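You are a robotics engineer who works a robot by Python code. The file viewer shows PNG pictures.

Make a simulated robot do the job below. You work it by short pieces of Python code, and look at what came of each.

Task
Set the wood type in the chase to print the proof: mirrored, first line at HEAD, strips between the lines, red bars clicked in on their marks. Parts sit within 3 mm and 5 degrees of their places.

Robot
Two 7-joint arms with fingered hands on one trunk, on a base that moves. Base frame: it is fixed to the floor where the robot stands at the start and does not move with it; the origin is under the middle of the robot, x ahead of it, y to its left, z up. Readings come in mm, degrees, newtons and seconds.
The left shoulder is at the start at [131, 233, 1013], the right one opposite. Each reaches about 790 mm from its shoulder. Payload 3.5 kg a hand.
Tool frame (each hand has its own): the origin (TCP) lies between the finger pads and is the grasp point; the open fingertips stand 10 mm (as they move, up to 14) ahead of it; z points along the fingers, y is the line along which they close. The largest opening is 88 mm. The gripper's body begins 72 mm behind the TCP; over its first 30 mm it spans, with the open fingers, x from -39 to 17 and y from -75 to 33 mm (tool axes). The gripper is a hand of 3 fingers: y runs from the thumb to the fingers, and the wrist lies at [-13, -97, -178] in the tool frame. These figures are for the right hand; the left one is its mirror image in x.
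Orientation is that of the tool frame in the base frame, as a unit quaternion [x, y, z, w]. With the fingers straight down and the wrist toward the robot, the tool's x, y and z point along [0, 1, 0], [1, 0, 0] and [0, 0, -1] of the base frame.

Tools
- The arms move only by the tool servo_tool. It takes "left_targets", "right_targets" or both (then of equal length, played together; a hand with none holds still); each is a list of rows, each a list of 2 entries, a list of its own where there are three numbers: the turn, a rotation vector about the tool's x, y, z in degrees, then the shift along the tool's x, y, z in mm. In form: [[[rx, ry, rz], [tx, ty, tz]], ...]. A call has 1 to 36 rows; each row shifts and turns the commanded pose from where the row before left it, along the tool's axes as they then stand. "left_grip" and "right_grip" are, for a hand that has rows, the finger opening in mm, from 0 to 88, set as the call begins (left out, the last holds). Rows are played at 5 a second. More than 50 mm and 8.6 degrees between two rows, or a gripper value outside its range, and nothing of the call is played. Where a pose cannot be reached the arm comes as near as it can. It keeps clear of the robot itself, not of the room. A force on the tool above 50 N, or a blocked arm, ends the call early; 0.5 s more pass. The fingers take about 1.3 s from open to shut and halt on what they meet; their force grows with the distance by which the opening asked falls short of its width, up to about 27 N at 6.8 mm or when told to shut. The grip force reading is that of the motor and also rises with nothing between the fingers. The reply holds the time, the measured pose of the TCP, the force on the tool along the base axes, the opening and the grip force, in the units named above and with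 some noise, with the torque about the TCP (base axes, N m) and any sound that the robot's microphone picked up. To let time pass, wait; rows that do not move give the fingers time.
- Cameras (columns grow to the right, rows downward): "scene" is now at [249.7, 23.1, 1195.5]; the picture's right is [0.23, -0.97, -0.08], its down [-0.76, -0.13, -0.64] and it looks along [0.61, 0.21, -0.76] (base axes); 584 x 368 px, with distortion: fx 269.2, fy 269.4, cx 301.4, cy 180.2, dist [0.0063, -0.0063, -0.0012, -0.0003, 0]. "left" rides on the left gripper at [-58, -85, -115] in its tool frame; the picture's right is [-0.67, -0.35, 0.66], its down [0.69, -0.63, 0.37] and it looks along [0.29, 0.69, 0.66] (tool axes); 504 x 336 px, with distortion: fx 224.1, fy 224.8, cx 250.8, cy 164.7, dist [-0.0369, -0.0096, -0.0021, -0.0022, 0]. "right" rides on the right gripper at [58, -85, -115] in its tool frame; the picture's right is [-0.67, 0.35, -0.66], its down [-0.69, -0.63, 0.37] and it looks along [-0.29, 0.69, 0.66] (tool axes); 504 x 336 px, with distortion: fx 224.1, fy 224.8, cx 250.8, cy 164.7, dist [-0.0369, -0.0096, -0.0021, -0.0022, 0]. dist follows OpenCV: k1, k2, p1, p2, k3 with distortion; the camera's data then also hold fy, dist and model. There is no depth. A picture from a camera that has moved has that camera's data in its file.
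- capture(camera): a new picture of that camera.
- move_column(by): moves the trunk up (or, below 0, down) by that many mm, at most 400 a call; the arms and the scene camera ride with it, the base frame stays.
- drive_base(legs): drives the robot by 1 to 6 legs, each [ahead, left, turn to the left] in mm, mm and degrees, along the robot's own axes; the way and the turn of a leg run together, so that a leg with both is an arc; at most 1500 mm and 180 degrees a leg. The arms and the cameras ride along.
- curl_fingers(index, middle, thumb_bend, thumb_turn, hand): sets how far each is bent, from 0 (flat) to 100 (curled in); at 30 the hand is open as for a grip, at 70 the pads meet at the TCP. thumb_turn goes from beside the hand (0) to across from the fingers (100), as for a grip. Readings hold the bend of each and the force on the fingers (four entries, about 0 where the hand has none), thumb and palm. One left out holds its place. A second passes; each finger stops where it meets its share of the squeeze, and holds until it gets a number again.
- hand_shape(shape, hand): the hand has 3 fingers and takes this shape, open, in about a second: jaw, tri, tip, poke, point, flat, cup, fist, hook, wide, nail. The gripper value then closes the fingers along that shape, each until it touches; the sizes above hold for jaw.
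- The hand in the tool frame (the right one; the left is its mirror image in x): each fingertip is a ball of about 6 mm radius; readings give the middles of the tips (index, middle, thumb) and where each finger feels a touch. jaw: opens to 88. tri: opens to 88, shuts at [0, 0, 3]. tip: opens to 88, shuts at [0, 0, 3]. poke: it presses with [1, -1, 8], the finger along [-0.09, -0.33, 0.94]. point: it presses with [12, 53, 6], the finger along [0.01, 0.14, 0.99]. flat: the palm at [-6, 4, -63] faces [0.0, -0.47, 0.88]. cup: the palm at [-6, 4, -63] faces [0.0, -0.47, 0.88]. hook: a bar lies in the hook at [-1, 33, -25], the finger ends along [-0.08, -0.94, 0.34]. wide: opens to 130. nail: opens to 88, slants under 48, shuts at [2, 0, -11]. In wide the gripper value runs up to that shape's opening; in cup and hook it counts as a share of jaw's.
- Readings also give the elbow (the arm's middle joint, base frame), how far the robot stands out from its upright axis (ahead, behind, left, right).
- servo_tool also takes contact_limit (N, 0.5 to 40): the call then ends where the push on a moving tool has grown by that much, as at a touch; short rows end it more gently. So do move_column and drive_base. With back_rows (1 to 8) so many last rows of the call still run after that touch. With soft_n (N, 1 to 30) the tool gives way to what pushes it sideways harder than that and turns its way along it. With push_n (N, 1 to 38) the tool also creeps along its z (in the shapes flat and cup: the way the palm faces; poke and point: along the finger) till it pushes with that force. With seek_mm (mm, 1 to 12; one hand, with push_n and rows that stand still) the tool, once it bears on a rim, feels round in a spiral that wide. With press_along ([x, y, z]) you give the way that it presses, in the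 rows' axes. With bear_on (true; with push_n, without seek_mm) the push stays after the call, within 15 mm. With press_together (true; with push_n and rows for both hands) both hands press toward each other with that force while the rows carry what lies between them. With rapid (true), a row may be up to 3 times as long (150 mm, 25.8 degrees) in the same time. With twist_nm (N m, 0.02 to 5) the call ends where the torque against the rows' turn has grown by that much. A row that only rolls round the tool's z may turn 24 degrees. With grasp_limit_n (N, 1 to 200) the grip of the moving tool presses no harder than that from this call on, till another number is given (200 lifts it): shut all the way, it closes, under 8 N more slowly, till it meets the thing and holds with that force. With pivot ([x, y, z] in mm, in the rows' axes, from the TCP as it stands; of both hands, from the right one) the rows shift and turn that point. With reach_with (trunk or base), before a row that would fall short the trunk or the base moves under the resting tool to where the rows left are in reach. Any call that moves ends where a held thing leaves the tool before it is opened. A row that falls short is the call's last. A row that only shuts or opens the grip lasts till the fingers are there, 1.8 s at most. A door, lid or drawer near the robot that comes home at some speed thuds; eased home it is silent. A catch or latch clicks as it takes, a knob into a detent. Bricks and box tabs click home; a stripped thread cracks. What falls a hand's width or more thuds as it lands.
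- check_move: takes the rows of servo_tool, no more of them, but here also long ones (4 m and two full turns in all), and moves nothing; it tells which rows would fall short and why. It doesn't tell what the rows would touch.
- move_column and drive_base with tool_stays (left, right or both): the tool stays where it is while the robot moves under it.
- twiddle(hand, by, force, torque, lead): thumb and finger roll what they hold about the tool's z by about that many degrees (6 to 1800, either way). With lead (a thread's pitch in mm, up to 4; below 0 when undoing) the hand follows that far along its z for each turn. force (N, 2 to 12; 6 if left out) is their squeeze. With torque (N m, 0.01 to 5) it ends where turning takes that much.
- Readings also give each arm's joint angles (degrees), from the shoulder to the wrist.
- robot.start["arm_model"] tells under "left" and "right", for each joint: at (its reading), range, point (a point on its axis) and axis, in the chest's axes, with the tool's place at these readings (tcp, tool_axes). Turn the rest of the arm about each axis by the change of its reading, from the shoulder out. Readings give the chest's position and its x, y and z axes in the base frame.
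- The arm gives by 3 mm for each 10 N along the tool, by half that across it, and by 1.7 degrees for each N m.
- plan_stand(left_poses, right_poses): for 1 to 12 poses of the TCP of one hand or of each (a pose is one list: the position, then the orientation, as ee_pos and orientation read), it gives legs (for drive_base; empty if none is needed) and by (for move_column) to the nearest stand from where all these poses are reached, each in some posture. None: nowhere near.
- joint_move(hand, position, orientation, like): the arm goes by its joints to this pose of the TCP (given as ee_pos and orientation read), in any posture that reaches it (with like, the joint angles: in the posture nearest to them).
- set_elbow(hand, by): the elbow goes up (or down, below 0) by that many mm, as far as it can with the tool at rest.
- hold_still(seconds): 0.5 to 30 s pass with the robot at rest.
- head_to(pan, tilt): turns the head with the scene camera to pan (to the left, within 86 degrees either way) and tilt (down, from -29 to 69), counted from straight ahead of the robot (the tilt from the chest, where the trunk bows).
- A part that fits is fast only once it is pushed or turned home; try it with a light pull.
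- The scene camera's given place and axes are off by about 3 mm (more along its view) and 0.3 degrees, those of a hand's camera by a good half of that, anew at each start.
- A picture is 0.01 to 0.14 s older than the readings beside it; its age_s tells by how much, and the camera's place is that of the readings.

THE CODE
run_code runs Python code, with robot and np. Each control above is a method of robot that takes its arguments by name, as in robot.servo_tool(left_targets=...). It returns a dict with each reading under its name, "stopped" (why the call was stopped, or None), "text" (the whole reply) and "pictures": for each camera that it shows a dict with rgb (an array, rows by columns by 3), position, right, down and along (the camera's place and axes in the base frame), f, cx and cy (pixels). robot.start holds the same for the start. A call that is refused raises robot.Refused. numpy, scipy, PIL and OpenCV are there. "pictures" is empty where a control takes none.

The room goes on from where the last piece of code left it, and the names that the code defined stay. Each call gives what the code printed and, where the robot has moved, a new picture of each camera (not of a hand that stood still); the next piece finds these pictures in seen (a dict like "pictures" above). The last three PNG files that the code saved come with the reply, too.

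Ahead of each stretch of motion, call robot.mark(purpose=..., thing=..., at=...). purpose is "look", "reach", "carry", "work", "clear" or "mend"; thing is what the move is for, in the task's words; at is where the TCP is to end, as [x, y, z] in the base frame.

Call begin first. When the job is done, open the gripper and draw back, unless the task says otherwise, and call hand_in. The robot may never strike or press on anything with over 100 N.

Request:
begin()

```text
The code runs in /workdir/runs/start0.
time: 0.0
left_ee_pos: [479.1, 291.5, 1080.4]
left_orientation: [0.707, 0.707, 0.0, 0.0]
left_ft_force: [-0.2, -0.4, 0.0]
left_torque: [0.01, 0.01, 0.0]
left_finger_gap: 87.7
left_grasp_force: 0.1
left_shape: jaw
left_bend: [30.0, 30.0, 30.0, 97.0]
left_finger forces: [0.0, 0.0, 0.0, 0.1, 0.1, 0.0]
left_fingertips: [[-4.6, 49.0, 1.6], [8.8, 50.3, 3.0], [-0.2, -50.1, 0.7]]
left_joint angles: [101.6, 95.4, -34.5, 116.7, 136.3, -120.7, 91.0]
left_elbow: [237.5, 497.4, 1105.2]
right_ee_pos: [444.7, -80.6, 1088.9]
right_orientation: [0.707, 0.707, -0.001, 0.0]
right_ft_force: [-1.0, 0.5, -0.7]
right_torque: [-0.01, 0.01, 0.0]
right_finger_gap: 87.6
right_grasp_force: 0.1
right_shape: jaw
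right_bend: [30.0, 30.0, 30.0, 97.0]
right_finger forces: [0.0, 0.0, 0.1, 0.0, 0.1, 0.0]
right_fingertips: [[5.5, 49.4, 1.7], [-8.5, 50.0, 3.1], [0.4, -49.3, 0.5]]
right_joint angles: [144.4, 66.0, -72.6, 117.8, -120.5, 117.3, -135.0]
right_elbow: [317.7, -373.1, 1211.5]
trunk travel left (down, up): [-100.0, 355.0]
robot x, y, heading: [6.1, 0.1, 0.0]
stands out: [543.0, 241.0, 568.0, 435.0]
chest position: [71.4, 0.6, 1008.6]
chest axes: [[0.9449, -0.0002, -0.3274], [0.0, 1.0, -0.0008], [0.3274, 0.0007, 0.9449]]
head pan, tilt: [14.3, 31.5]
at 0 s; pictures: scene, right, left
```

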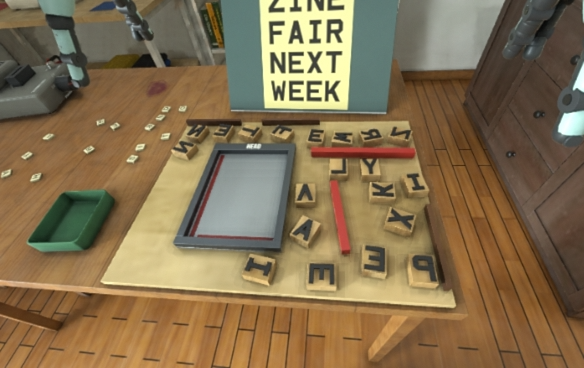

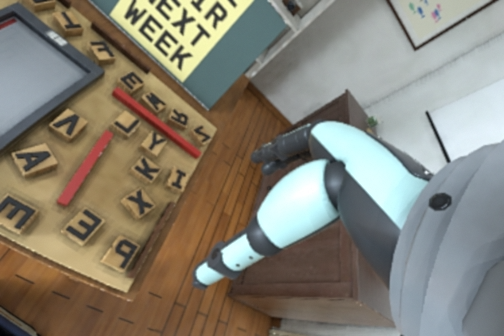

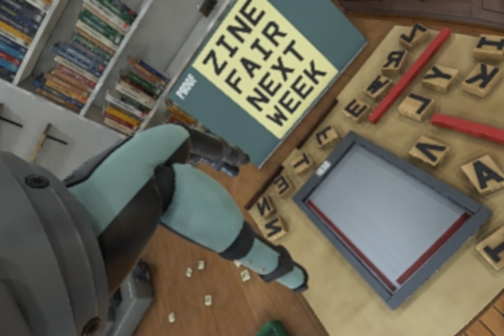

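```python
import cv2, json
from PIL import Image
print(robot.start.keys())
P=robot.start['pictures']
for k,v in P.items():
    print(k,{a:(b if a!='rgb' else b.shape) for a,b in v.items()})
def save(img,name,scale=3,crop=None):
    a=img
    if crop: a=a[crop[1]:crop[3],crop[0]:crop[2]]
    a=cv2.resize(a,None,fx=scale,fy=scale,interpolation=cv2.INTER_CUBIC)
    Image.fromarray(a).save(name)
save(P['scene']['rgb'],'s.png',4,(90,90,480,330))
save(P['left']['rgb'],'l.png',3)
save(P['right']['rgb'],'r.png',3)
print(robot.start['arm_model'])
```

```text
dict_keys(['stopped', 'text', 'time', 'left_ee_pos', 'left_orientation', 'left_ft_force', 'left_torque', 'left_finger_gap', 'left_grasp_force', 'left_shape', 'left_bend', 'left_finger forces', 'left_fingertips', 'left_joint angles', 'left_elbow', 'right_ee_pos', 'right_orientation', 'right_ft_force', 'right_torque', 'right_finger_gap', 'right_grasp_force', 'right_shape', 'right_bend', 'right_finger forces', 'right_fingertips', 'right_joint angles', 'right_elbow', 'trunk travel left (down, up)', 'robot x, y, heading', 'stands out', 'chest position', 'chest axes', 'head pan, tilt', 'pictures', 'arm_model'])
scene {'position': array([ 249.7,   23.1, 1195.5]), 'right': array([ 0.2337, -0.969 , -0.0802]), 'down': array([-0.7573, -0.1296, -0.6401]), 'along': array([ 0.6099,  0.2103, -0.7641]), 'f': 269.2, 'cx': 301.4, 'cy': 180.2, 'fy': 269.4, 'dist': array([ 0.0063, -0.0063, -0.0012, -0.0003,  0.    ]), 'model': 'radial', 'age_s': 0.043, 'rgb': (368, 584, 3)}
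right {'position': array([ 360.5,  -23.1, 1205.4]), 'right': array([ 0.3483, -0.6696,  0.656 ]), 'down': array([-0.6296, -0.6856, -0.3655]), 'along': array([ 0.6945, -0.2857, -0.6603]), 'f': 224.1, 'cx': 250.8, 'cy': 164.7, 'fy': 224.8, 'dist': array([-0.0369, -0.0096, -0.0021, -0.0022,  0.    ]), 'model': 'radial', 'age_s': 0.052, 'rgb': (336, 504, 3)}
left {'position': array([ 394.6,  233.5, 1195.9]), 'right': array([-0.3484, -0.6712, -0.6542]), 'down': array([-0.6292,  0.6848, -0.3676]), 'along': array([ 0.6947,  0.2836, -0.6609]), 'f': 224.1, 'cx': 250.8, 'cy': 164.7, 'fy': 224.8, 'dist': array([-0.0369, -0.0096, -0.0021, -0.0022,  0.    ]), 'model': 'radial', 'age_s': 0.048, 'rgb': (336, 504, 3)}
{'left': {'at': [101.57, 95.43, -34.54, 116.67, 136.28, -120.68, 91.0], 'range': [[-66.0, 170.0], [-23.0, 147.0], [-147.0, 147.0], [2.0, 144.0], [-164.0, 164.0], [-164.0, 164.0], [-172.0, 172.0]], 'point': [[35.6, 172.2, 0.3], [55.0, 232.6, 23.3], [72.9, 315.9, 53.1], [125.5, 499.5, 147.0], [158.0, 449.2, 222.0], [205.9, 302.3, 339.9], [251.7, 302.3, 309.3]], 'axis': [[0.0014, -0.9551, -0.2962], [-0.2043, -0.2902, 0.9349], [-0.1981, -0.923, -0.3298], [0.9055, -0.0435, -0.422], [-0.2464, 0.7559, -0.6066], [-0.8966, 0.0143, -0.4425], [-0.8318, -0.0009, 0.5551]], 'slides': [False, False, False, False, False, False, False], 'tcp': [356.1, 289.7, 204.0], 'tool_axes': [[-0.001, 1.0, 0.0002], [0.9439, 0.0008, 0.3302], [0.3302, 0.0005, -0.9439]]}, 'right': {'at': [144.44, 65.99, -72.64, 117.85, -120.46, 117.33, -134.99], 'range': [[-66.0, 170.0], [-23.0, 147.0], [-147.0, 147.0], [2.0, 144.0], [-164.0, 164.0], [-164.0, 164.0], [-172.0, 172.0]], 'point': [[35.7, -173.8, 0.1], [47.2, -230.5, 34.6], [81.5, -281.2, 101.0], [166.6, -375.6, 271.6], [176.4, -288.2, 309.9], [171.5, -95.6, 335.8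], [217.2, -95.5, 305.3]], 'axis': [[-0.001, -0.9556, 0.2948], [0.8158, -0.1712, -0.5524], [0.3802, -0.5609, 0.7354], [-0.9087, -0.0782, 0.4101], [-0.0251, 0.9908, 0.1334], [0.0753, 0.6127, -0.7867], [0.8316, 0.0009, -0.5555]], 'slides': [False, False, False, False, False, False, False], 'tcp': [321.6, -82.7, 199.9], 'tool_axes': [[-0.0007, 1.0, 0.0006], [0.944, 0.0005, 0.3298], [0.3298, 0.0008, -0.944]]}}
at 0 s; pictures: s.png, l.png, r.png
```

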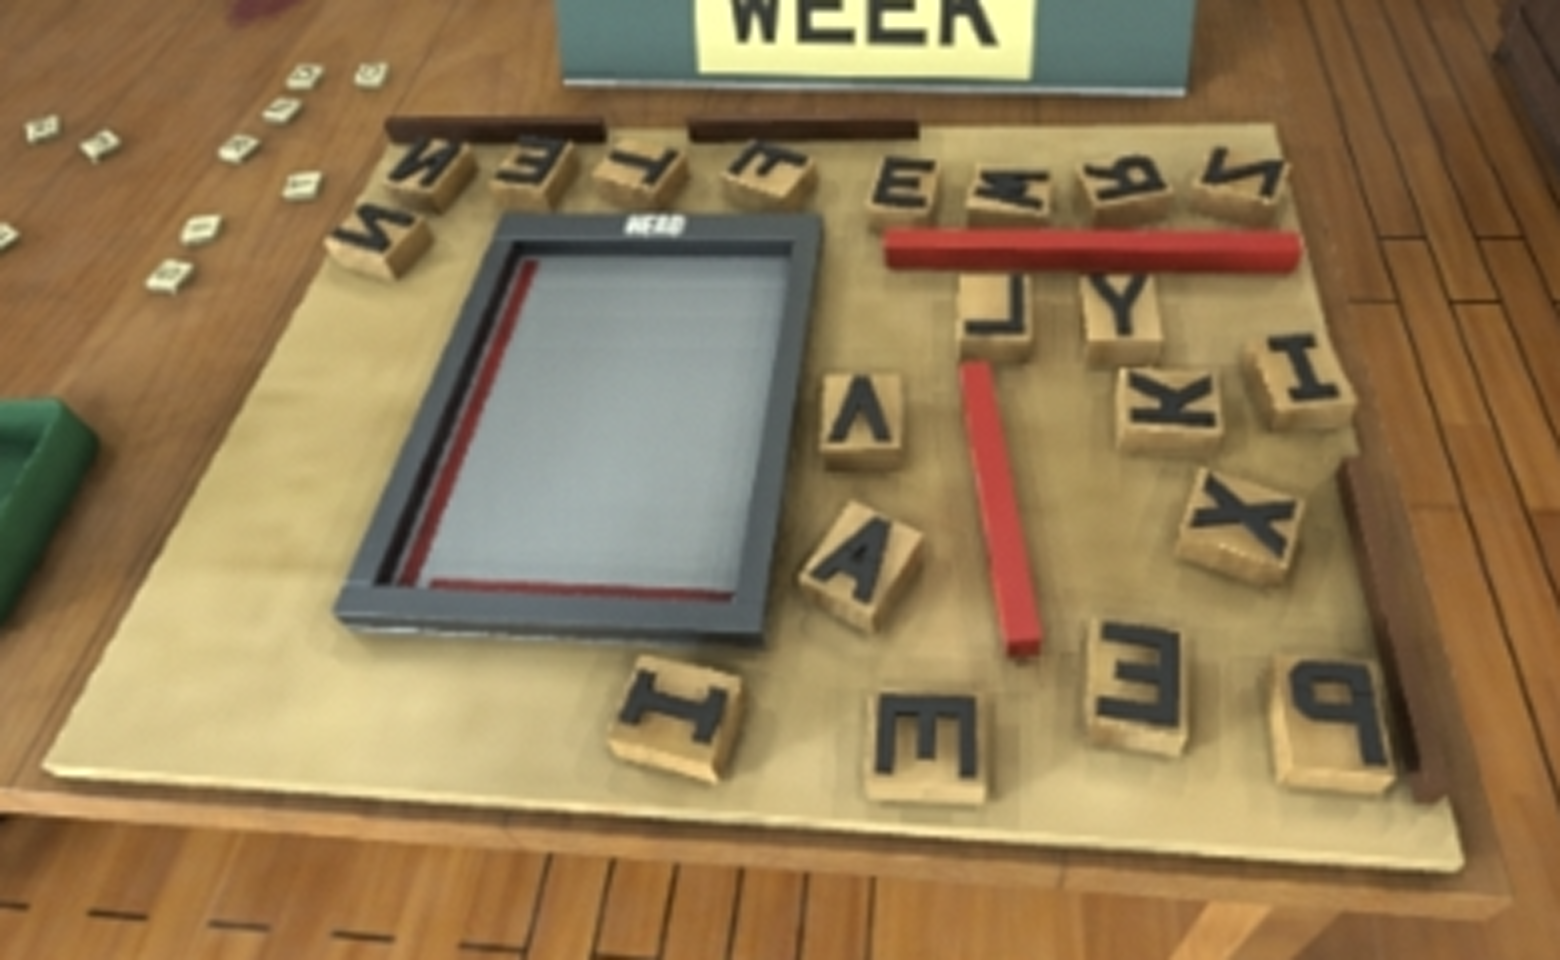

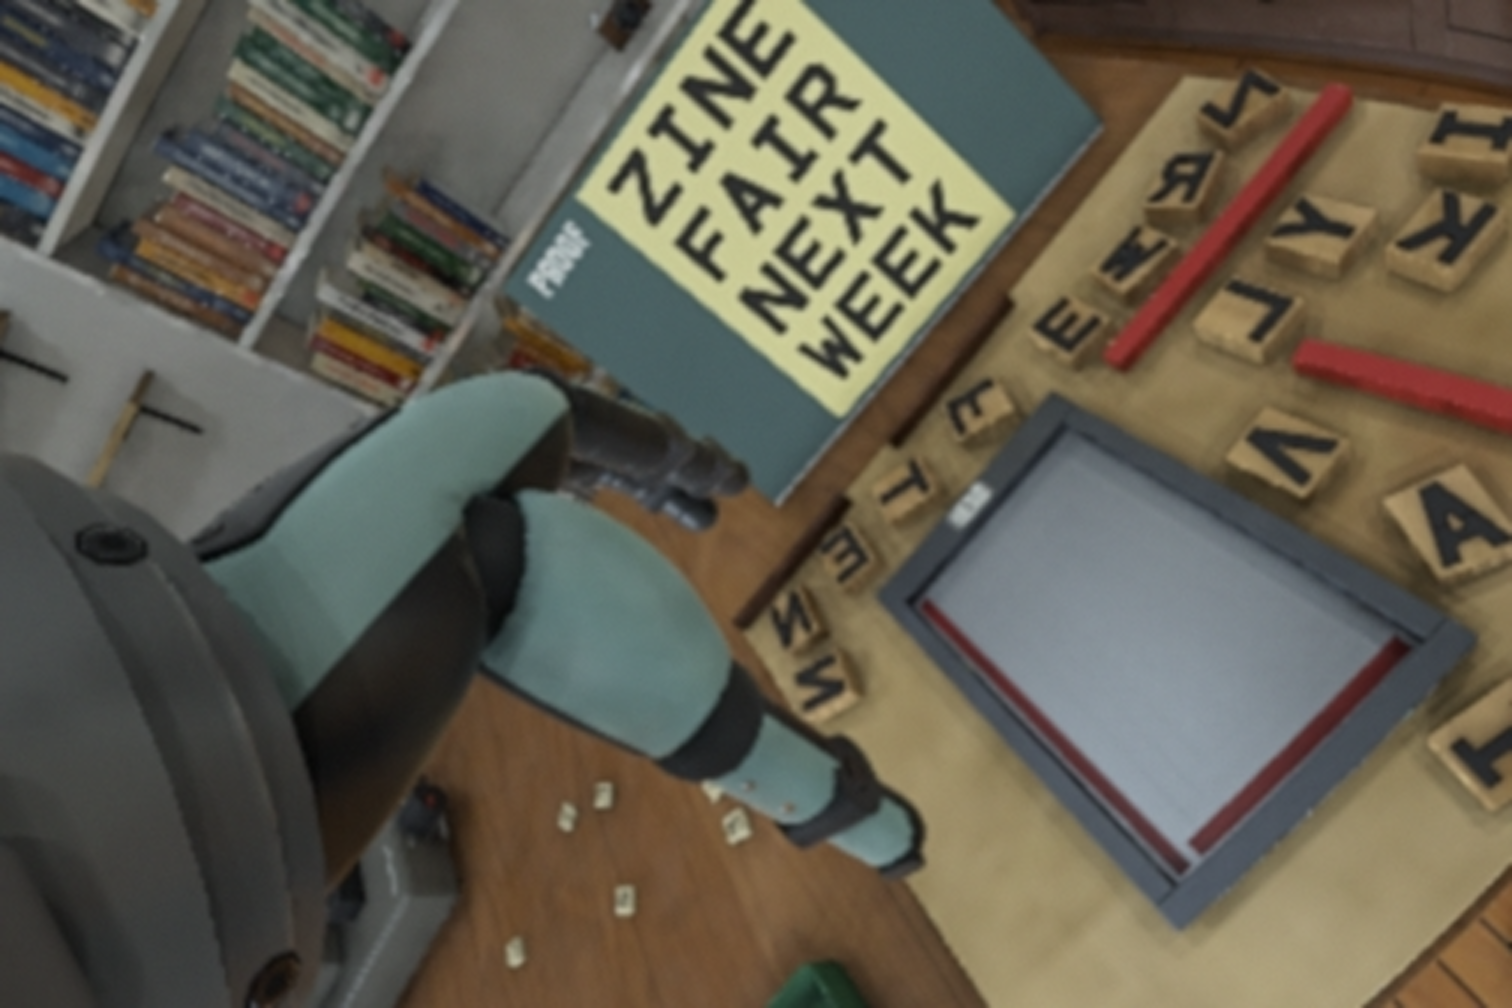

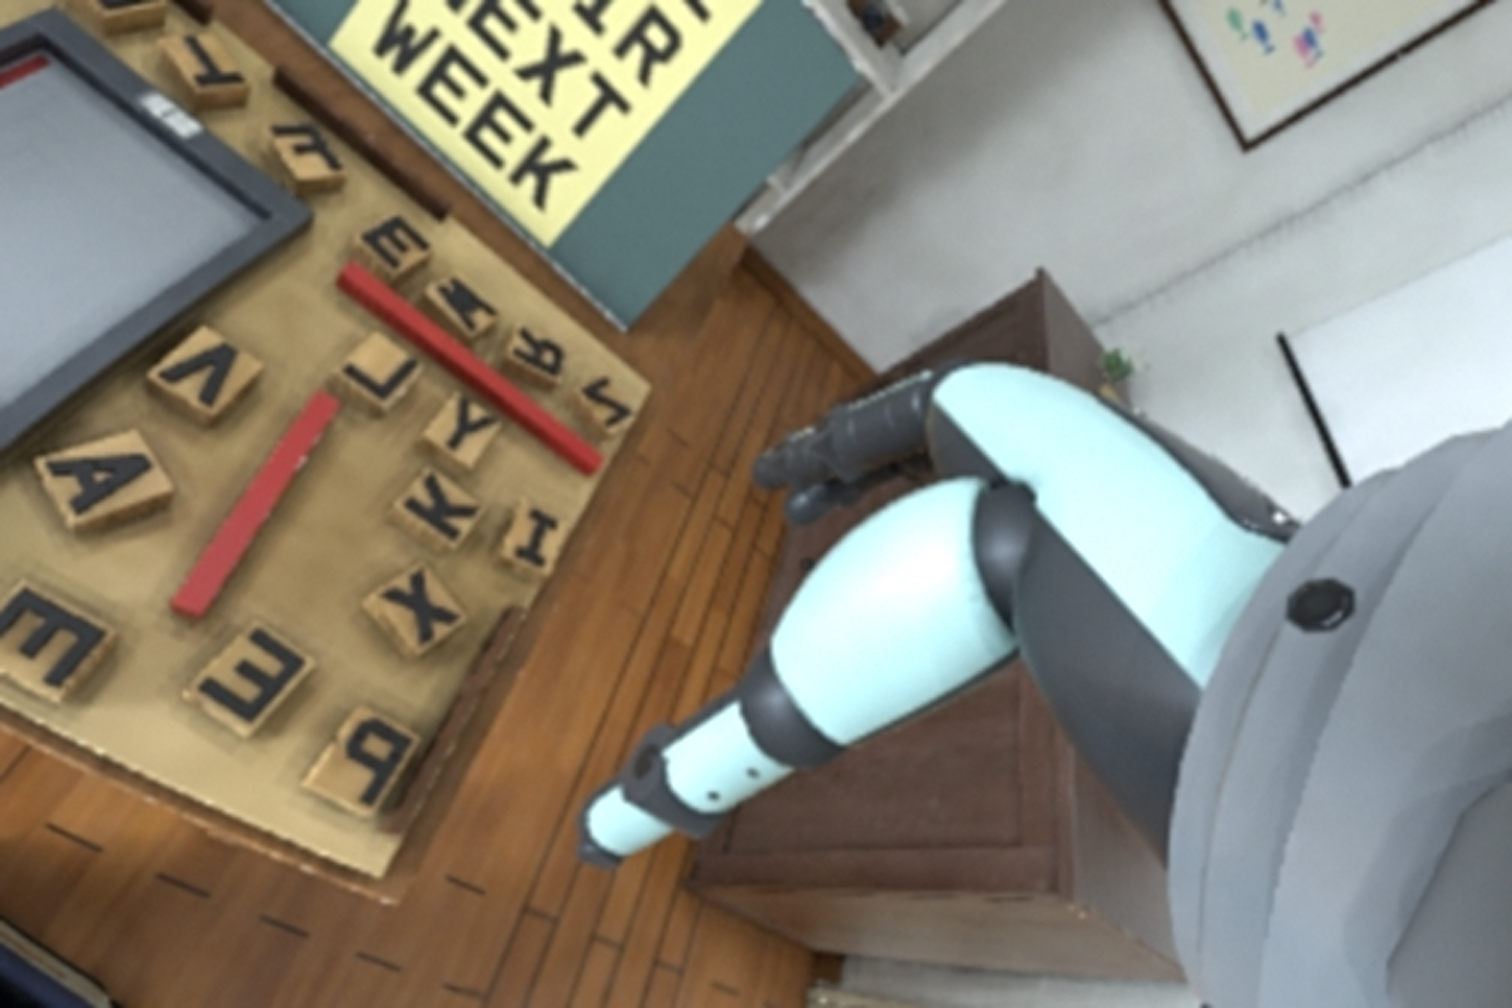

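```python
from scipy.spatial.transform import Rotation as Rot
def KD(c):
    K=np.array([[c['f'],0,c['cx']],[0,c.get('fy',c['f']),c['cy']],[0,0,1.]]); return K,np.array(c['dist'],float)
def RM(c):
    M=np.array([c['right'],c['down'],c['along']],float)
    u,s,vt=np.linalg.svd(M); return u@vt
def proj(c,X):
    X=np.asarray(X,float); sh=X.shape[:-1]
    Y=(X.reshape(-1,3)-c['position'])@RM(c).T
    x=Y[:,0]/Y[:,2]; y=Y[:,1]/Y[:,2]
    k1,k2,p1,p2,k3=c['dist']; r2=x*x+y*y
    f=1+k1*r2+k2*r2*r2+k3*r2**3
    xd=x*f+2*p1*x*y+p2*(r2+2*x*x); yd=y*f+p1*(r2+2*y*y)+2*p2*x*y
    u=c['f']*xd+c['cx']; v=c.get('fy',c['f'])*yd+c['cy']
    bad=(Y[:,2]<=0)|(r2>3.0)
    u[bad]=-1e4; v[bad]=-1e4
    return np.stack([u,v],-1).reshape(sh+(2,))
def ray(c,uv):
    K,D=KD(c)
    p=cv2.undistortPointsIter(np.array(uv,float).reshape(-1,1,2),K,D,None,None,(cv2.TERM_CRITERIA_COUNT|cv2.TERM_CRITERIA_EPS,50,1e-9)).reshape(-1,2)
    d=np.c_[p,np.ones(len(p))]@RM(c)
    return d/np.linalg.norm(d,axis=1,keepdims=True)
def hit(c,uv,z):
    d=ray(c,uv); t=(z-c['position'][2])/d[:,2]
    return c['position']+d*t[:,None]
def tri(obs):
    A=np.zeros((3,3));b=np.zeros(3)
    for c,uv in obs:
        d=ray(c,[uv])[0]; M=np.eye(3)-np.outer(d,d); A+=M; b+=M@c['position']
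    X=np.linalg.solve(A,b)
    return X,[np.round(proj(c,X[None])[0]-uv,1) for c,uv in obs]
def avgcap(cam,n=8):
    ims=[]
    for i in range(n):
        r=robot.capture(camera=cam); c=r['pictures'][cam]; ims.append(c['rgb'].astype(np.float32))
    c=dict(c); c['f32']=np.mean(ims,0); c['rgb']=np.clip(c['f32']+.5,0,255).astype(np.uint8); c['std']=np.std(ims,0).mean()
    return c
def ortho(c,z,x0,x1,y0,y1,s=3):
    # picture: up = +x, left = +y
    xs=x1-(np.arange(int((x1-x0)*s))+.5)/s; ys=y1-(np.arange(int((y1-y0)*s))+.5)/s
    X,Y=np.meshgrid(xs,ys,indexing='ij')
    uv=proj(c,np.stack([X,Y,np.full_like(X,z)],-1)).astype(np.float32)
    return cv2.remap(c['rgb'],uv[...,0],uv[...,1],cv2.INTER_CUBIC)
def grid(im,x0,x1,y0,y1,s,step=50,col=(0,255,255)):
    im=im.copy()
    for x in range(int(np.ceil(x0/step)*step),int(x1)+1,step):
        r=int((x1-x)*s); cv2.line(im,(0,r),(14,r),col,1); cv2.putText(im,str(x),(16,r+4),0,.45,col,1)
        for y in range(int(np.ceil(y0/step)*step),int(y1)+1,step):
            q=int((y1-y)*s); cv2.drawMarker(im,(q,r),col,cv2.MARKER_CROSS,7,1)
    for y in range(int(np.ceil(y0/step)*step),int(y1)+1,step):
        q=int((y1-y)*s); cv2.putText(im,str(y),(q-12,14),0,.45,col,1)
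    return im
S0=avgcap('scene',10); L0=avgcap('left',10); R0=avgcap('right',10)
print(S0['std'],L0['std'],S0['position'],L0['position'],R0['position'])
def sp(u,v): return ((u+.5)/4-.5+90,(v+.5)/4-.5+90)
def hp(u,v): return ((u+.5)/3-.5,(v+.5)/3-.5)
print('chase FR top',tri([(S0,sp(822,215)),(L0,hp(1055,393)),(R0,hp(312,208))]))
print('chase FL top',tri([(S0,sp(503,214)),(L0,hp(880,596))]))
print('chase NL top',tri([(S0,sp(335,610)),(L0,hp(1180,925))]))
print('chase NR top',tri([(S0,sp(765,632)),(L0,hp(1478,635))]))
print('mat FR',tri([(S0,sp(1275,125)),(L0,hp(1186,76)),(R0,hp(650,385))]))
print('mat NR',tri([(S0,sp(1462,862)),(R0,hp(385,873))]))
print('V apex',tri([(S0,sp(866,377)),(L0,hp(1337,448)),(R0,hp(228,348))]))
print('mark end',tri([(S0,sp(530,260)),(L0,hp(925,602)),(R0,hp(42,62))]))
print(robot.capture(camera='scene')['time'])
```

```text
0.73334783 5.771024 [ 249.7   23.1 1195.5] [ 394.6  233.5 1195.9] [ 360.5  -23.1 1205.4]
chase FR top (array([680.99519769, 177.13887804, 788.6911479 ]), [array([-0.8, -1.5]), array([-0.3, -0.1]), array([-0.3,  2.2])])
chase FL top (array([653.66077351, 360.78214914, 786.18241093]), [array([ 0.5, -0.5]), array([0.1, 0.7])])
chase NL top (array([405.28936088, 325.53093213, 781.60464612]), [array([ 1.1, -0.7]), array([0.1, 1.6])])
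chase NR top (array([433.63592262, 137.58595101, 776.89959495]), [array([ 0.2, -0.2]), array([0.1, 0.4])])
mat FR (array([827.11817985, -70.73453577, 763.28714263]), [array([-1. , -1.2]), array([0.2, 0.5]), array([0.4, 1.2])])
mat NR (array([ 409.42913883, -138.2647465 ,  746.46870369]), [array([-1.7, -0.9]), array([0.7, 1.2])])
V apex (array([536.81800801, 115.69194514, 825.9819659 ]), [array([-0.8,  0.3]), array([-6. , -8.5]), array([-8.4,  4.5])])
mark end (array([633.87073976, 339.61212648, 771.46009291]), [array([ 0.4, -0.6]), array([0.3, 1. ]), array([ 0.3, -0. ])])
Traceback (most recent call last):
  File "code2", line 66, in <module>
    print(robot.capture(camera='scene')['time'])
          ~~~~~~~~~~~~~~~~~~~~~~~~~~~~~^^^^^^^^
KeyError: 'time'
at 0 s; pictures: none, as the robot has not moved
```

```python
B=(340,820,-180,460)
for nm,c in (('s',S0),('l',L0),('r',R0)):
    Image.fromarray(grid(ortho(c,785,*B,s=2.4),*B,2.4)).save(nm+'.png')
```

```text
at 0 s; pictures: s.png, l.png, r.png
```

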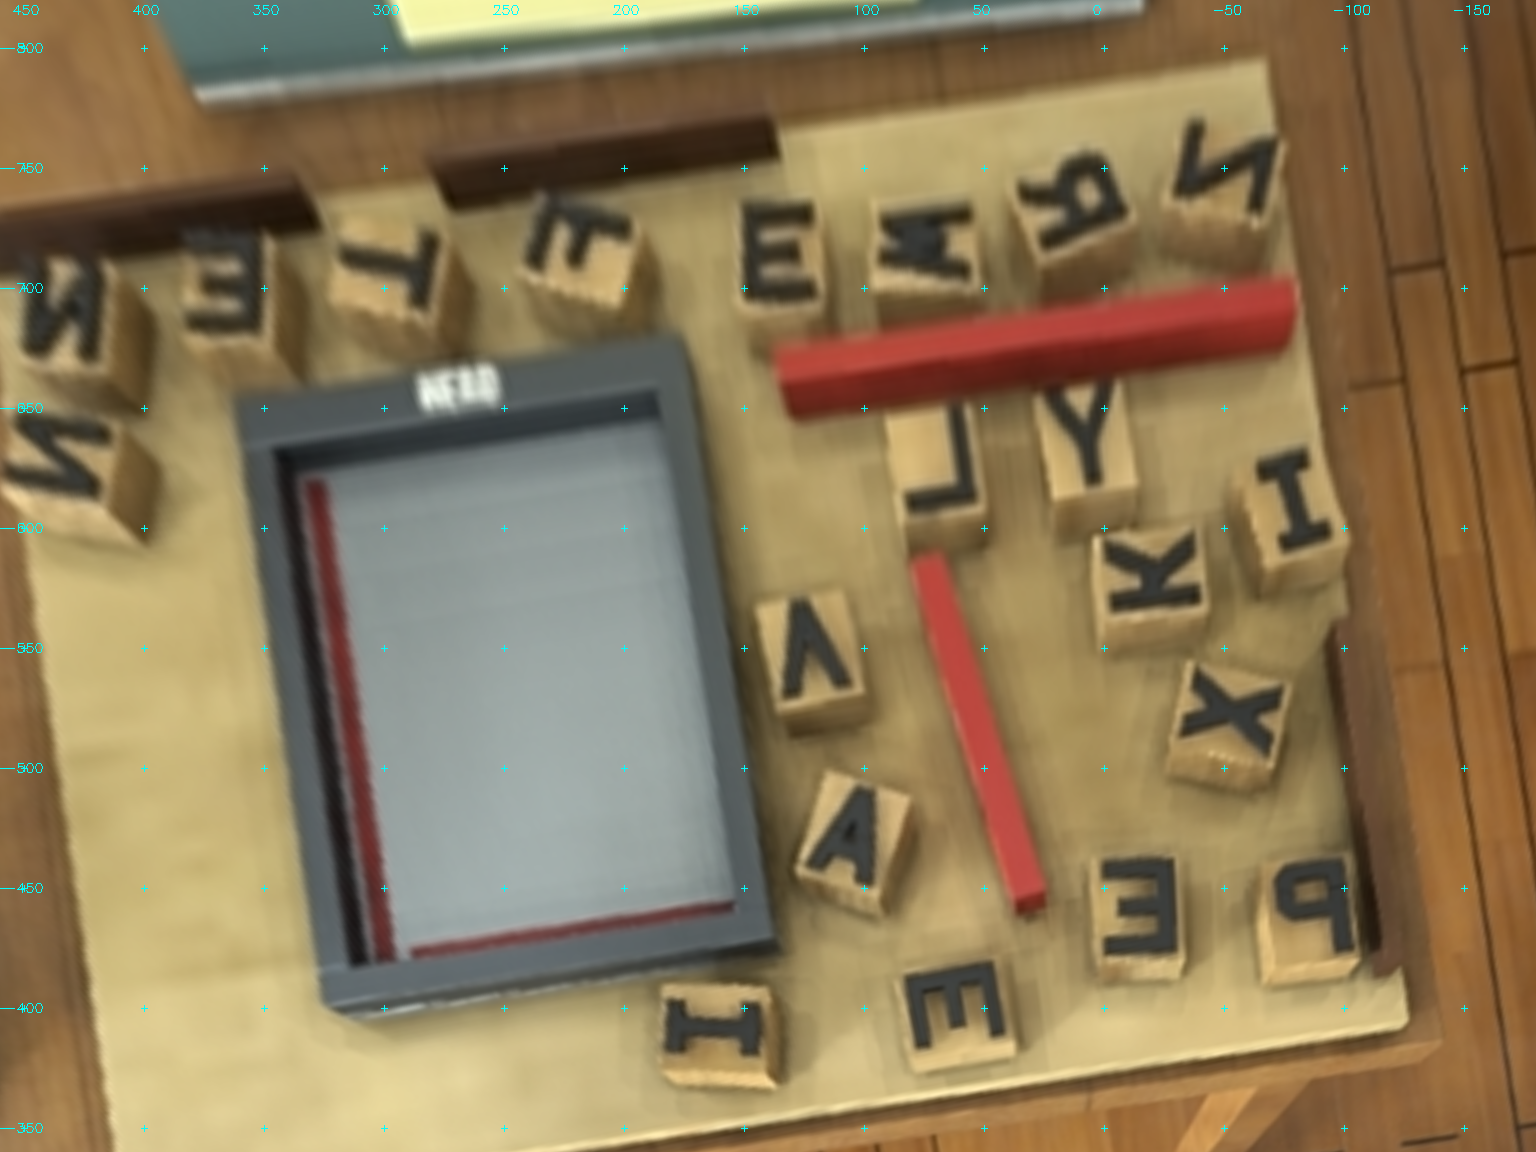

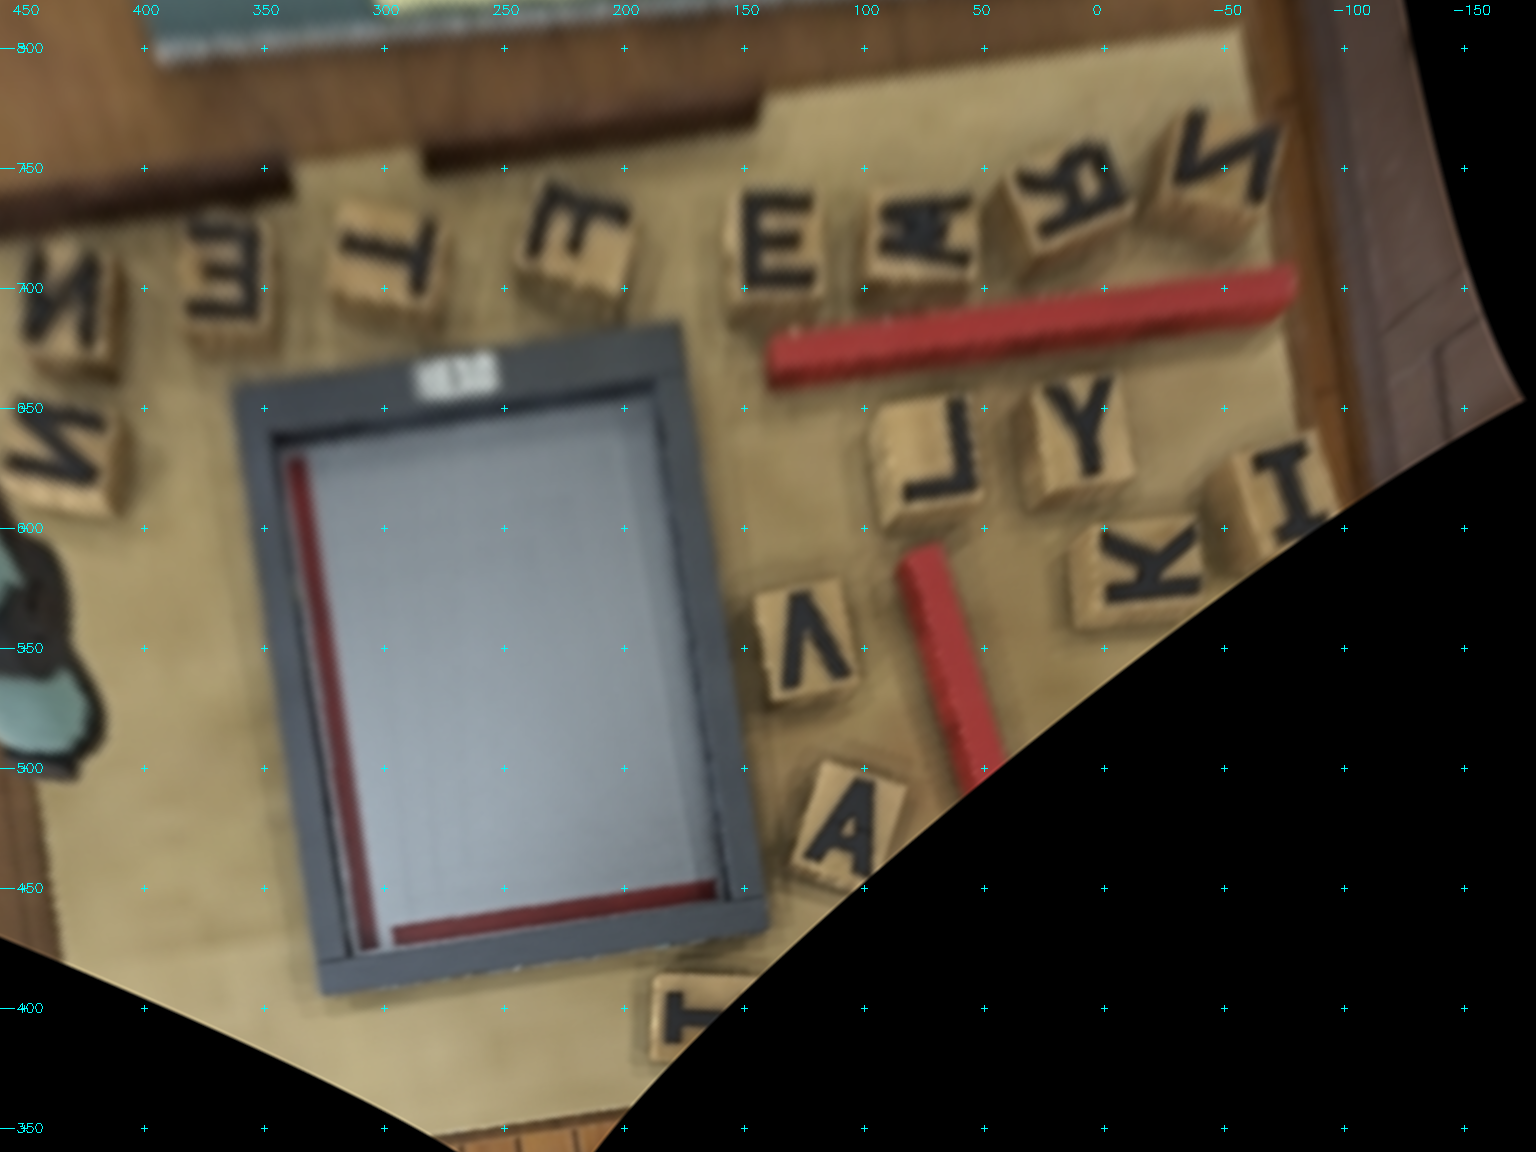

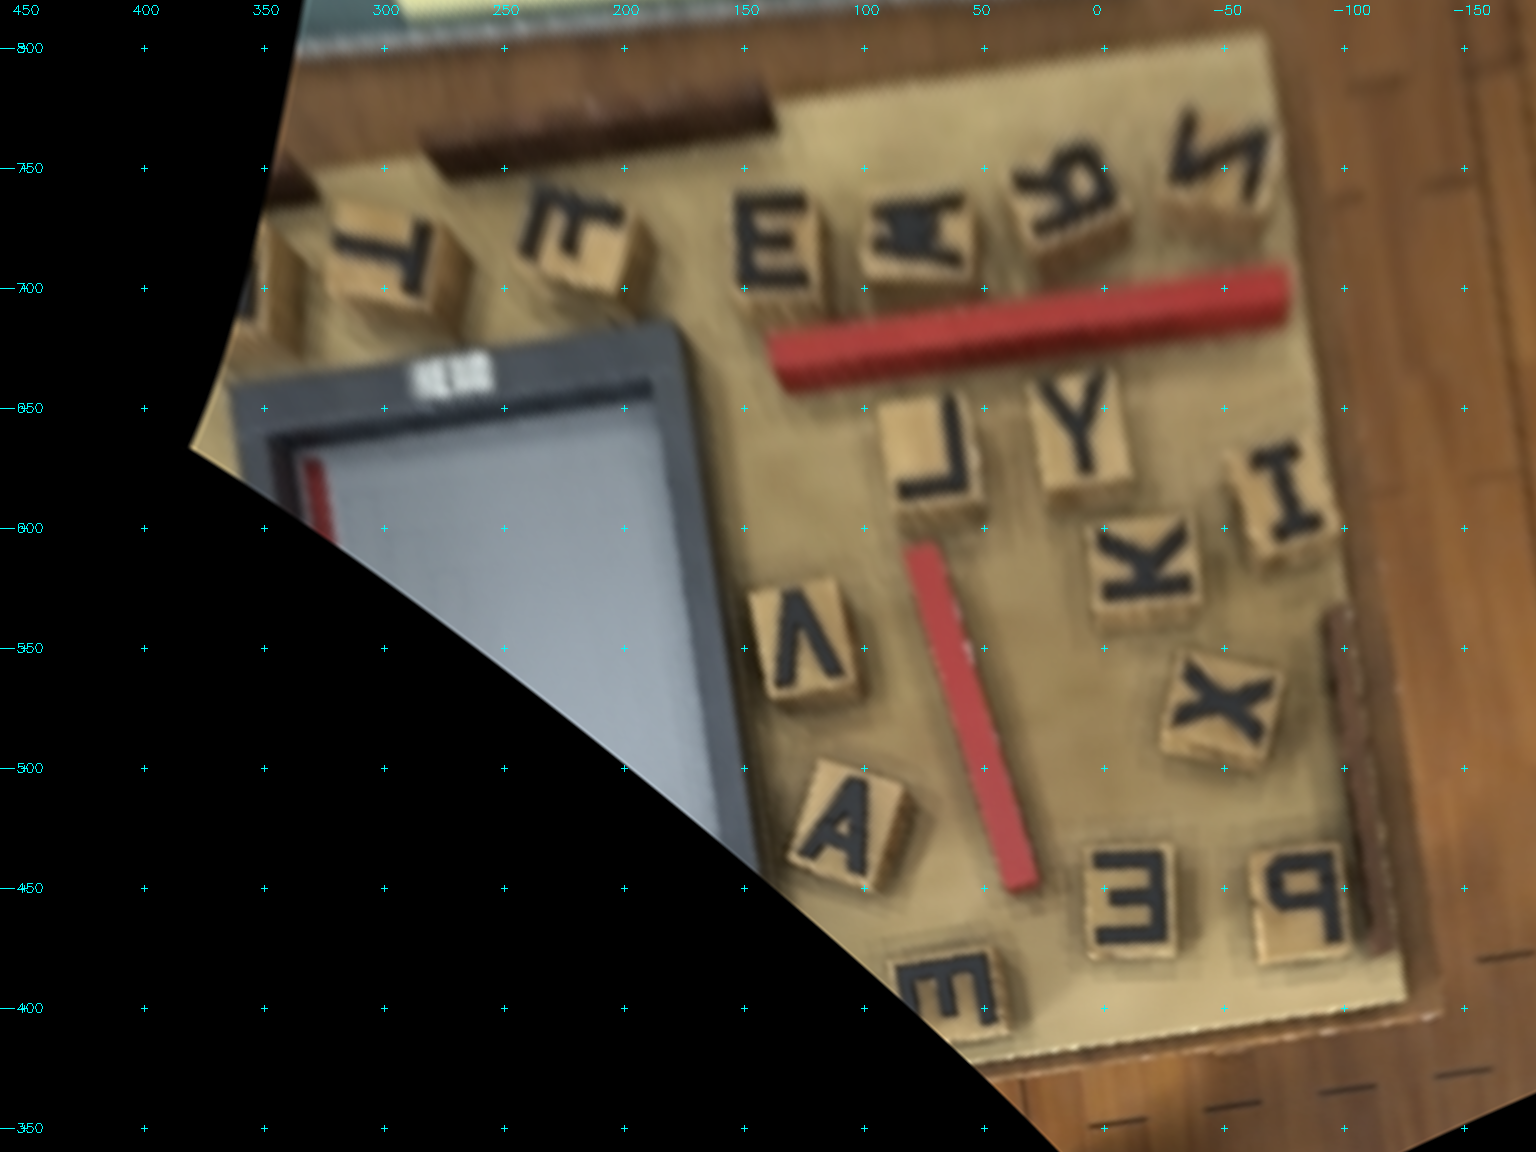

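```python
from scipy.optimize import least_squares
AM=robot.start['arm_model']; st=robot.start
CH={'p':np.array(st['chest position']),'R':np.array(st['chest axes']).T}
def Ryaw(psi,tilt=0.,roll=0.):
    a=np.radians(psi); R=np.array([[-np.sin(a),np.cos(a),0],[np.cos(a),np.sin(a),0],[0,0,-1.]]).T
    return R@Rot.from_rotvec(np.radians([tilt,roll,0])).as_matrix()
def fk(h,q,ch=CH):
    m=AM[h]; R=np.eye(3); t=np.zeros(3); pts=[]; axs=[]
    for i in range(7):
        a=np.array(m['axis'][i]); a=a/np.linalg.norm(a); p=np.array(m['point'][i])
        pts.append(R@p+t); axs.append(R@a)
        Ri=Rot.from_rotvec(a*np.radians(q[i]-m['at'][i])).as_matrix()
        t=R@(p-Ri@p)+t; R=R@Ri
    P=R@np.array(m['tcp'])+t; Rt=R@np.array(m['tool_axes']).T
    return ch['R']@P+ch['p'],ch['R']@Rt,np.array(pts)@ch['R'].T+ch['p'],np.array(axs)@ch['R'].T
for h in ('left','right'):
    p,R,pts,_=fk(h,st[h+'_joint angles']); print(h,p.round(1),st[h+'_ee_pos'],R.round(3).T.tolist(),pts.round(0).tolist())
def ik(h,p,R,q0,it=60,ch=CH):
    q=np.array(q0,float); rg=np.array(AM[h]['range']); mid=rg.mean(1); hw=(rg[:,1]-rg[:,0])/2
    for k in range(it):
        P,Rt,pts,ax=fk(h,q,ch)
        e=np.r_[p-P,200*Rot.from_matrix(R@Rt.T).as_rotvec()]
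        J=np.r_[np.cross(ax,P-pts).T,200*ax.T]
        Jp=J.T@np.linalg.inv(J@J.T+100*np.eye(6))
        g=-((q-mid)/hw)**7*0.08
        dq=Jp@e+(np.eye(7)-np.linalg.pinv(J)@J)@g
        dq*=min(1,0.2/np.abs(dq).max()) if np.abs(dq).max()>0 else 1
        q=np.clip(q+np.degrees(dq),rg[:,0],rg[:,1])
        if k>4 and np.linalg.norm(e)<0.3: break
    return q,np.linalg.norm(e)
def yawrange(h,p,psi0):
    q=np.array(st[h+'_joint angles']); p0=np.array(st[h+'_ee_pos'])
    for s in np.linspace(0,1,10): q,e=ik(h,p0+(np.array(p)-p0)*s,Ryaw(psi0*s),q,20)
    if e>2: return None
    out=[]
    for sg in (-1,1):
        qq=q.copy(); last=psi0
        for d in range(10,220,10):
            qq,e=ik(h,np.array(p,float),Ryaw(psi0+sg*d),qq,25)
            if e>2: break
            last=psi0+sg*d
        out.append(last)
    return out,q.round(0)
for nm,p in dict(cFR=(635,205),cFL=(620,310),cNR=(480,185),cNL=(465,290),Z=(750,-50),I1=(612,-78),N1=(630,435),N2=(690,435),E1=(705,365),T=(712,300),F=(718,222),E2=(715,135),W=(720,73),R=(738,15),K=(580,-20),X=(522,-53),A=(470,104),I2=(392,162),E3=(400,62),E4=(442,-15)).items():
    pp=[p[0],p[1],785]
    print(nm,'L',yawrange('left',pp,np.degrees(np.arctan2(p[1]-233,p[0]-131))//10*10),'R',yawrange('right',pp,np.degrees(np.arctan2(p[1]+233,p[0]-131))//10*10))
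```

```text
left [ 474.5  290.1 1084.8] [479.1, 291.5, 1080.4] [[0.0, 1.0, -0.0], [1.0, -0.0, 0.004], [0.004, 0.0, -1.0]] [[105.0, 173.0, 997.0], [131.0, 233.0, 1012.0], [158.0, 317.0, 1035.0], [238.0, 500.0, 1106.0], [293.0, 450.0, 1166.0], [377.0, 303.0, 1262.0], [410.0, 303.0, 1218.0]]
right [ 441.1  -82.  1092.5] [444.7, -80.6, 1088.9] [[-0.0, 1.0, 0.001], [1.0, 0.0, 0.003], [0.003, 0.001, -1.0]] [[105.0, -173.0, 997.0], [127.0, -230.0, 1026.0], [182.0, -281.0, 1078.0], [318.0, -375.0, 1211.0], [340.0, -288.0, 1244.0], [344.0, -95.0, 1270.0], [377.0, -95.0, 1226.0]]
cFR L ([np.float64(-140.0), np.float64(90.0)], array([ 72.,  62., -47., 101.,  76., -81.,  68.])) R ([np.float64(0.0), np.float64(40.0)], array([ 114.,    2.,  -89.,   39., -108.,   53., -167.]))
cFL L ([np.float64(-130.0), np.float64(90.0)], array([ 65.,  76., -45., 104.,  78., -74.,  68.])) R None
cNR L ([np.float64(-160.0), np.float64(30.0)], array([ 66.,  75., -50., 138.,  74., -92.,  98.])) R ([np.float64(-60.0), np.float64(70.0)], array([ 119.,   19.,  -94.,   92., -131.,   56., -131.]))
cNL L ([np.float64(-150.0), np.float64(50.0)], array([ 55.,  99., -48., 140.,  68., -70.,  94.])) R ([np.float64(0.0), np.float64(70.0)], array([ 122.,   -2.,  -92.,   66., -122.,   56., -139.]))
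Z L ([np.float64(-30.0), np.float64(0.0)], array([103.,   7., -48.,  21.,  77., -62.,  19.])) R ([np.float64(-40.0), np.float64(20.0)], array([ 109.,   32.,  -93.,   54., -117.,   55., -149.]))
I1 L ([np.float64(-120.0), np.float64(70.0)], array([ 88.,  25., -55.,  81.,  74., -81.,  54.])) R ([np.float64(-130.0), np.float64(40.0)], array([ 111.,   53.,  -97.,  103., -141.,   66., -118.]))
N1 L ([np.float64(-80.0), np.float64(120.0)], array([ 63.,  83., -47.,  93.,  78., -70.,  73.])) R None
N2 L ([np.float64(-50.0), np.float64(110.0)], array([ 68.,  71., -42.,  73.,  82., -68.,  48.])) R None
E1 L ([np.float64(-60.0), np.float64(100.0)], array([ 72.,  65., -45.,  76.,  77., -74.,  59.])) R None
T L ([np.float64(-70.0), np.float64(100.0)], array([ 74.,  59., -44.,  77.,  77., -75.,  54.])) R None
F L ([np.float64(-80.0), np.float64(90.0)], array([ 78.,  52., -45.,  76.,  77., -76.,  49.])) R None
E2 L ([np.float64(-80.0), np.float64(80.0)], array([ 83.,  43., -50.,  76.,  73., -80.,  61.])) R None
W L ([np.float64(-80.0), np.float64(60.0)], array([ 86.,  35., -50.,  68.,  74., -77.,  50.])) R ([np.float64(-10.0), np.float64(30.0)], array([ 111.,   16.,  -92.,   42., -114.,   56., -155.]))
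R L ([np.float64(-60.0), np.float64(40.0)], array([ 93.,  24., -52.,  53.,  72., -73.,  47.])) R ([np.float64(-30.0), np.float64(20.0)], array([ 109.,   24.,  -92.,   47., -111.,   53., -159.]))
K L ([np.float64(-150.0), np.float64(70.0)], array([ 84.,  36., -58., 100.,  73., -89.,  74.])) R ([np.float64(-140.0), np.float64(50.0)], array([ 113.,   47.,  -97.,  105., -141.,   64., -119.]))
X L ([np.float64(-170.0), np.float64(60.0)], array([ 84.,  34., -59., 107.,  74., -90.,  74.])) R ([np.float64(-190.0), np.float64(60.0)], array([ 112.,   56.,  -97.,  122., -149.,   70., -113.]))
A L ([np.float64(-170.0), np.float64(20.0)], array([ 69.,  62., -51., 135.,  75., -91.,  83.])) R ([np.float64(-170.0), np.float64(70.0)], array([ 118.,   31.,  -96.,  110., -143.,   65., -116.]))
I2 L None R ([np.float64(-160.0), np.float64(90.0)], array([ 122.,   20.,  -95.,  111., -144.,   66., -113.]))
E3 L None R ([np.float64(-170.0), np.float64(90.0)], array([ 119.,   36.,  -97.,  129., -153.,   74., -106.]))
E4 L ([np.float64(-180.0), np.float64(10.0)], array([ 81.,  41., -62., 128.,  74., -98.,  89.])) R ([np.float64(-180.0), np.float64(80.0)], array([ 114.,   50.,  -98.,  133., -155.,   75., -108.]))
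at 0 s; pictures: none, as the robot has not moved
```

```python
save(S0['rgb'],'s.png',9,(230,225,400,305))
save(S0['rgb'],'l.png',10,(165,110,320,200))
save(S0['rgb'],'r.png',9,(300,120,470,300))
```

```text
at 0 s; pictures: s.png, l.png, r.png
```

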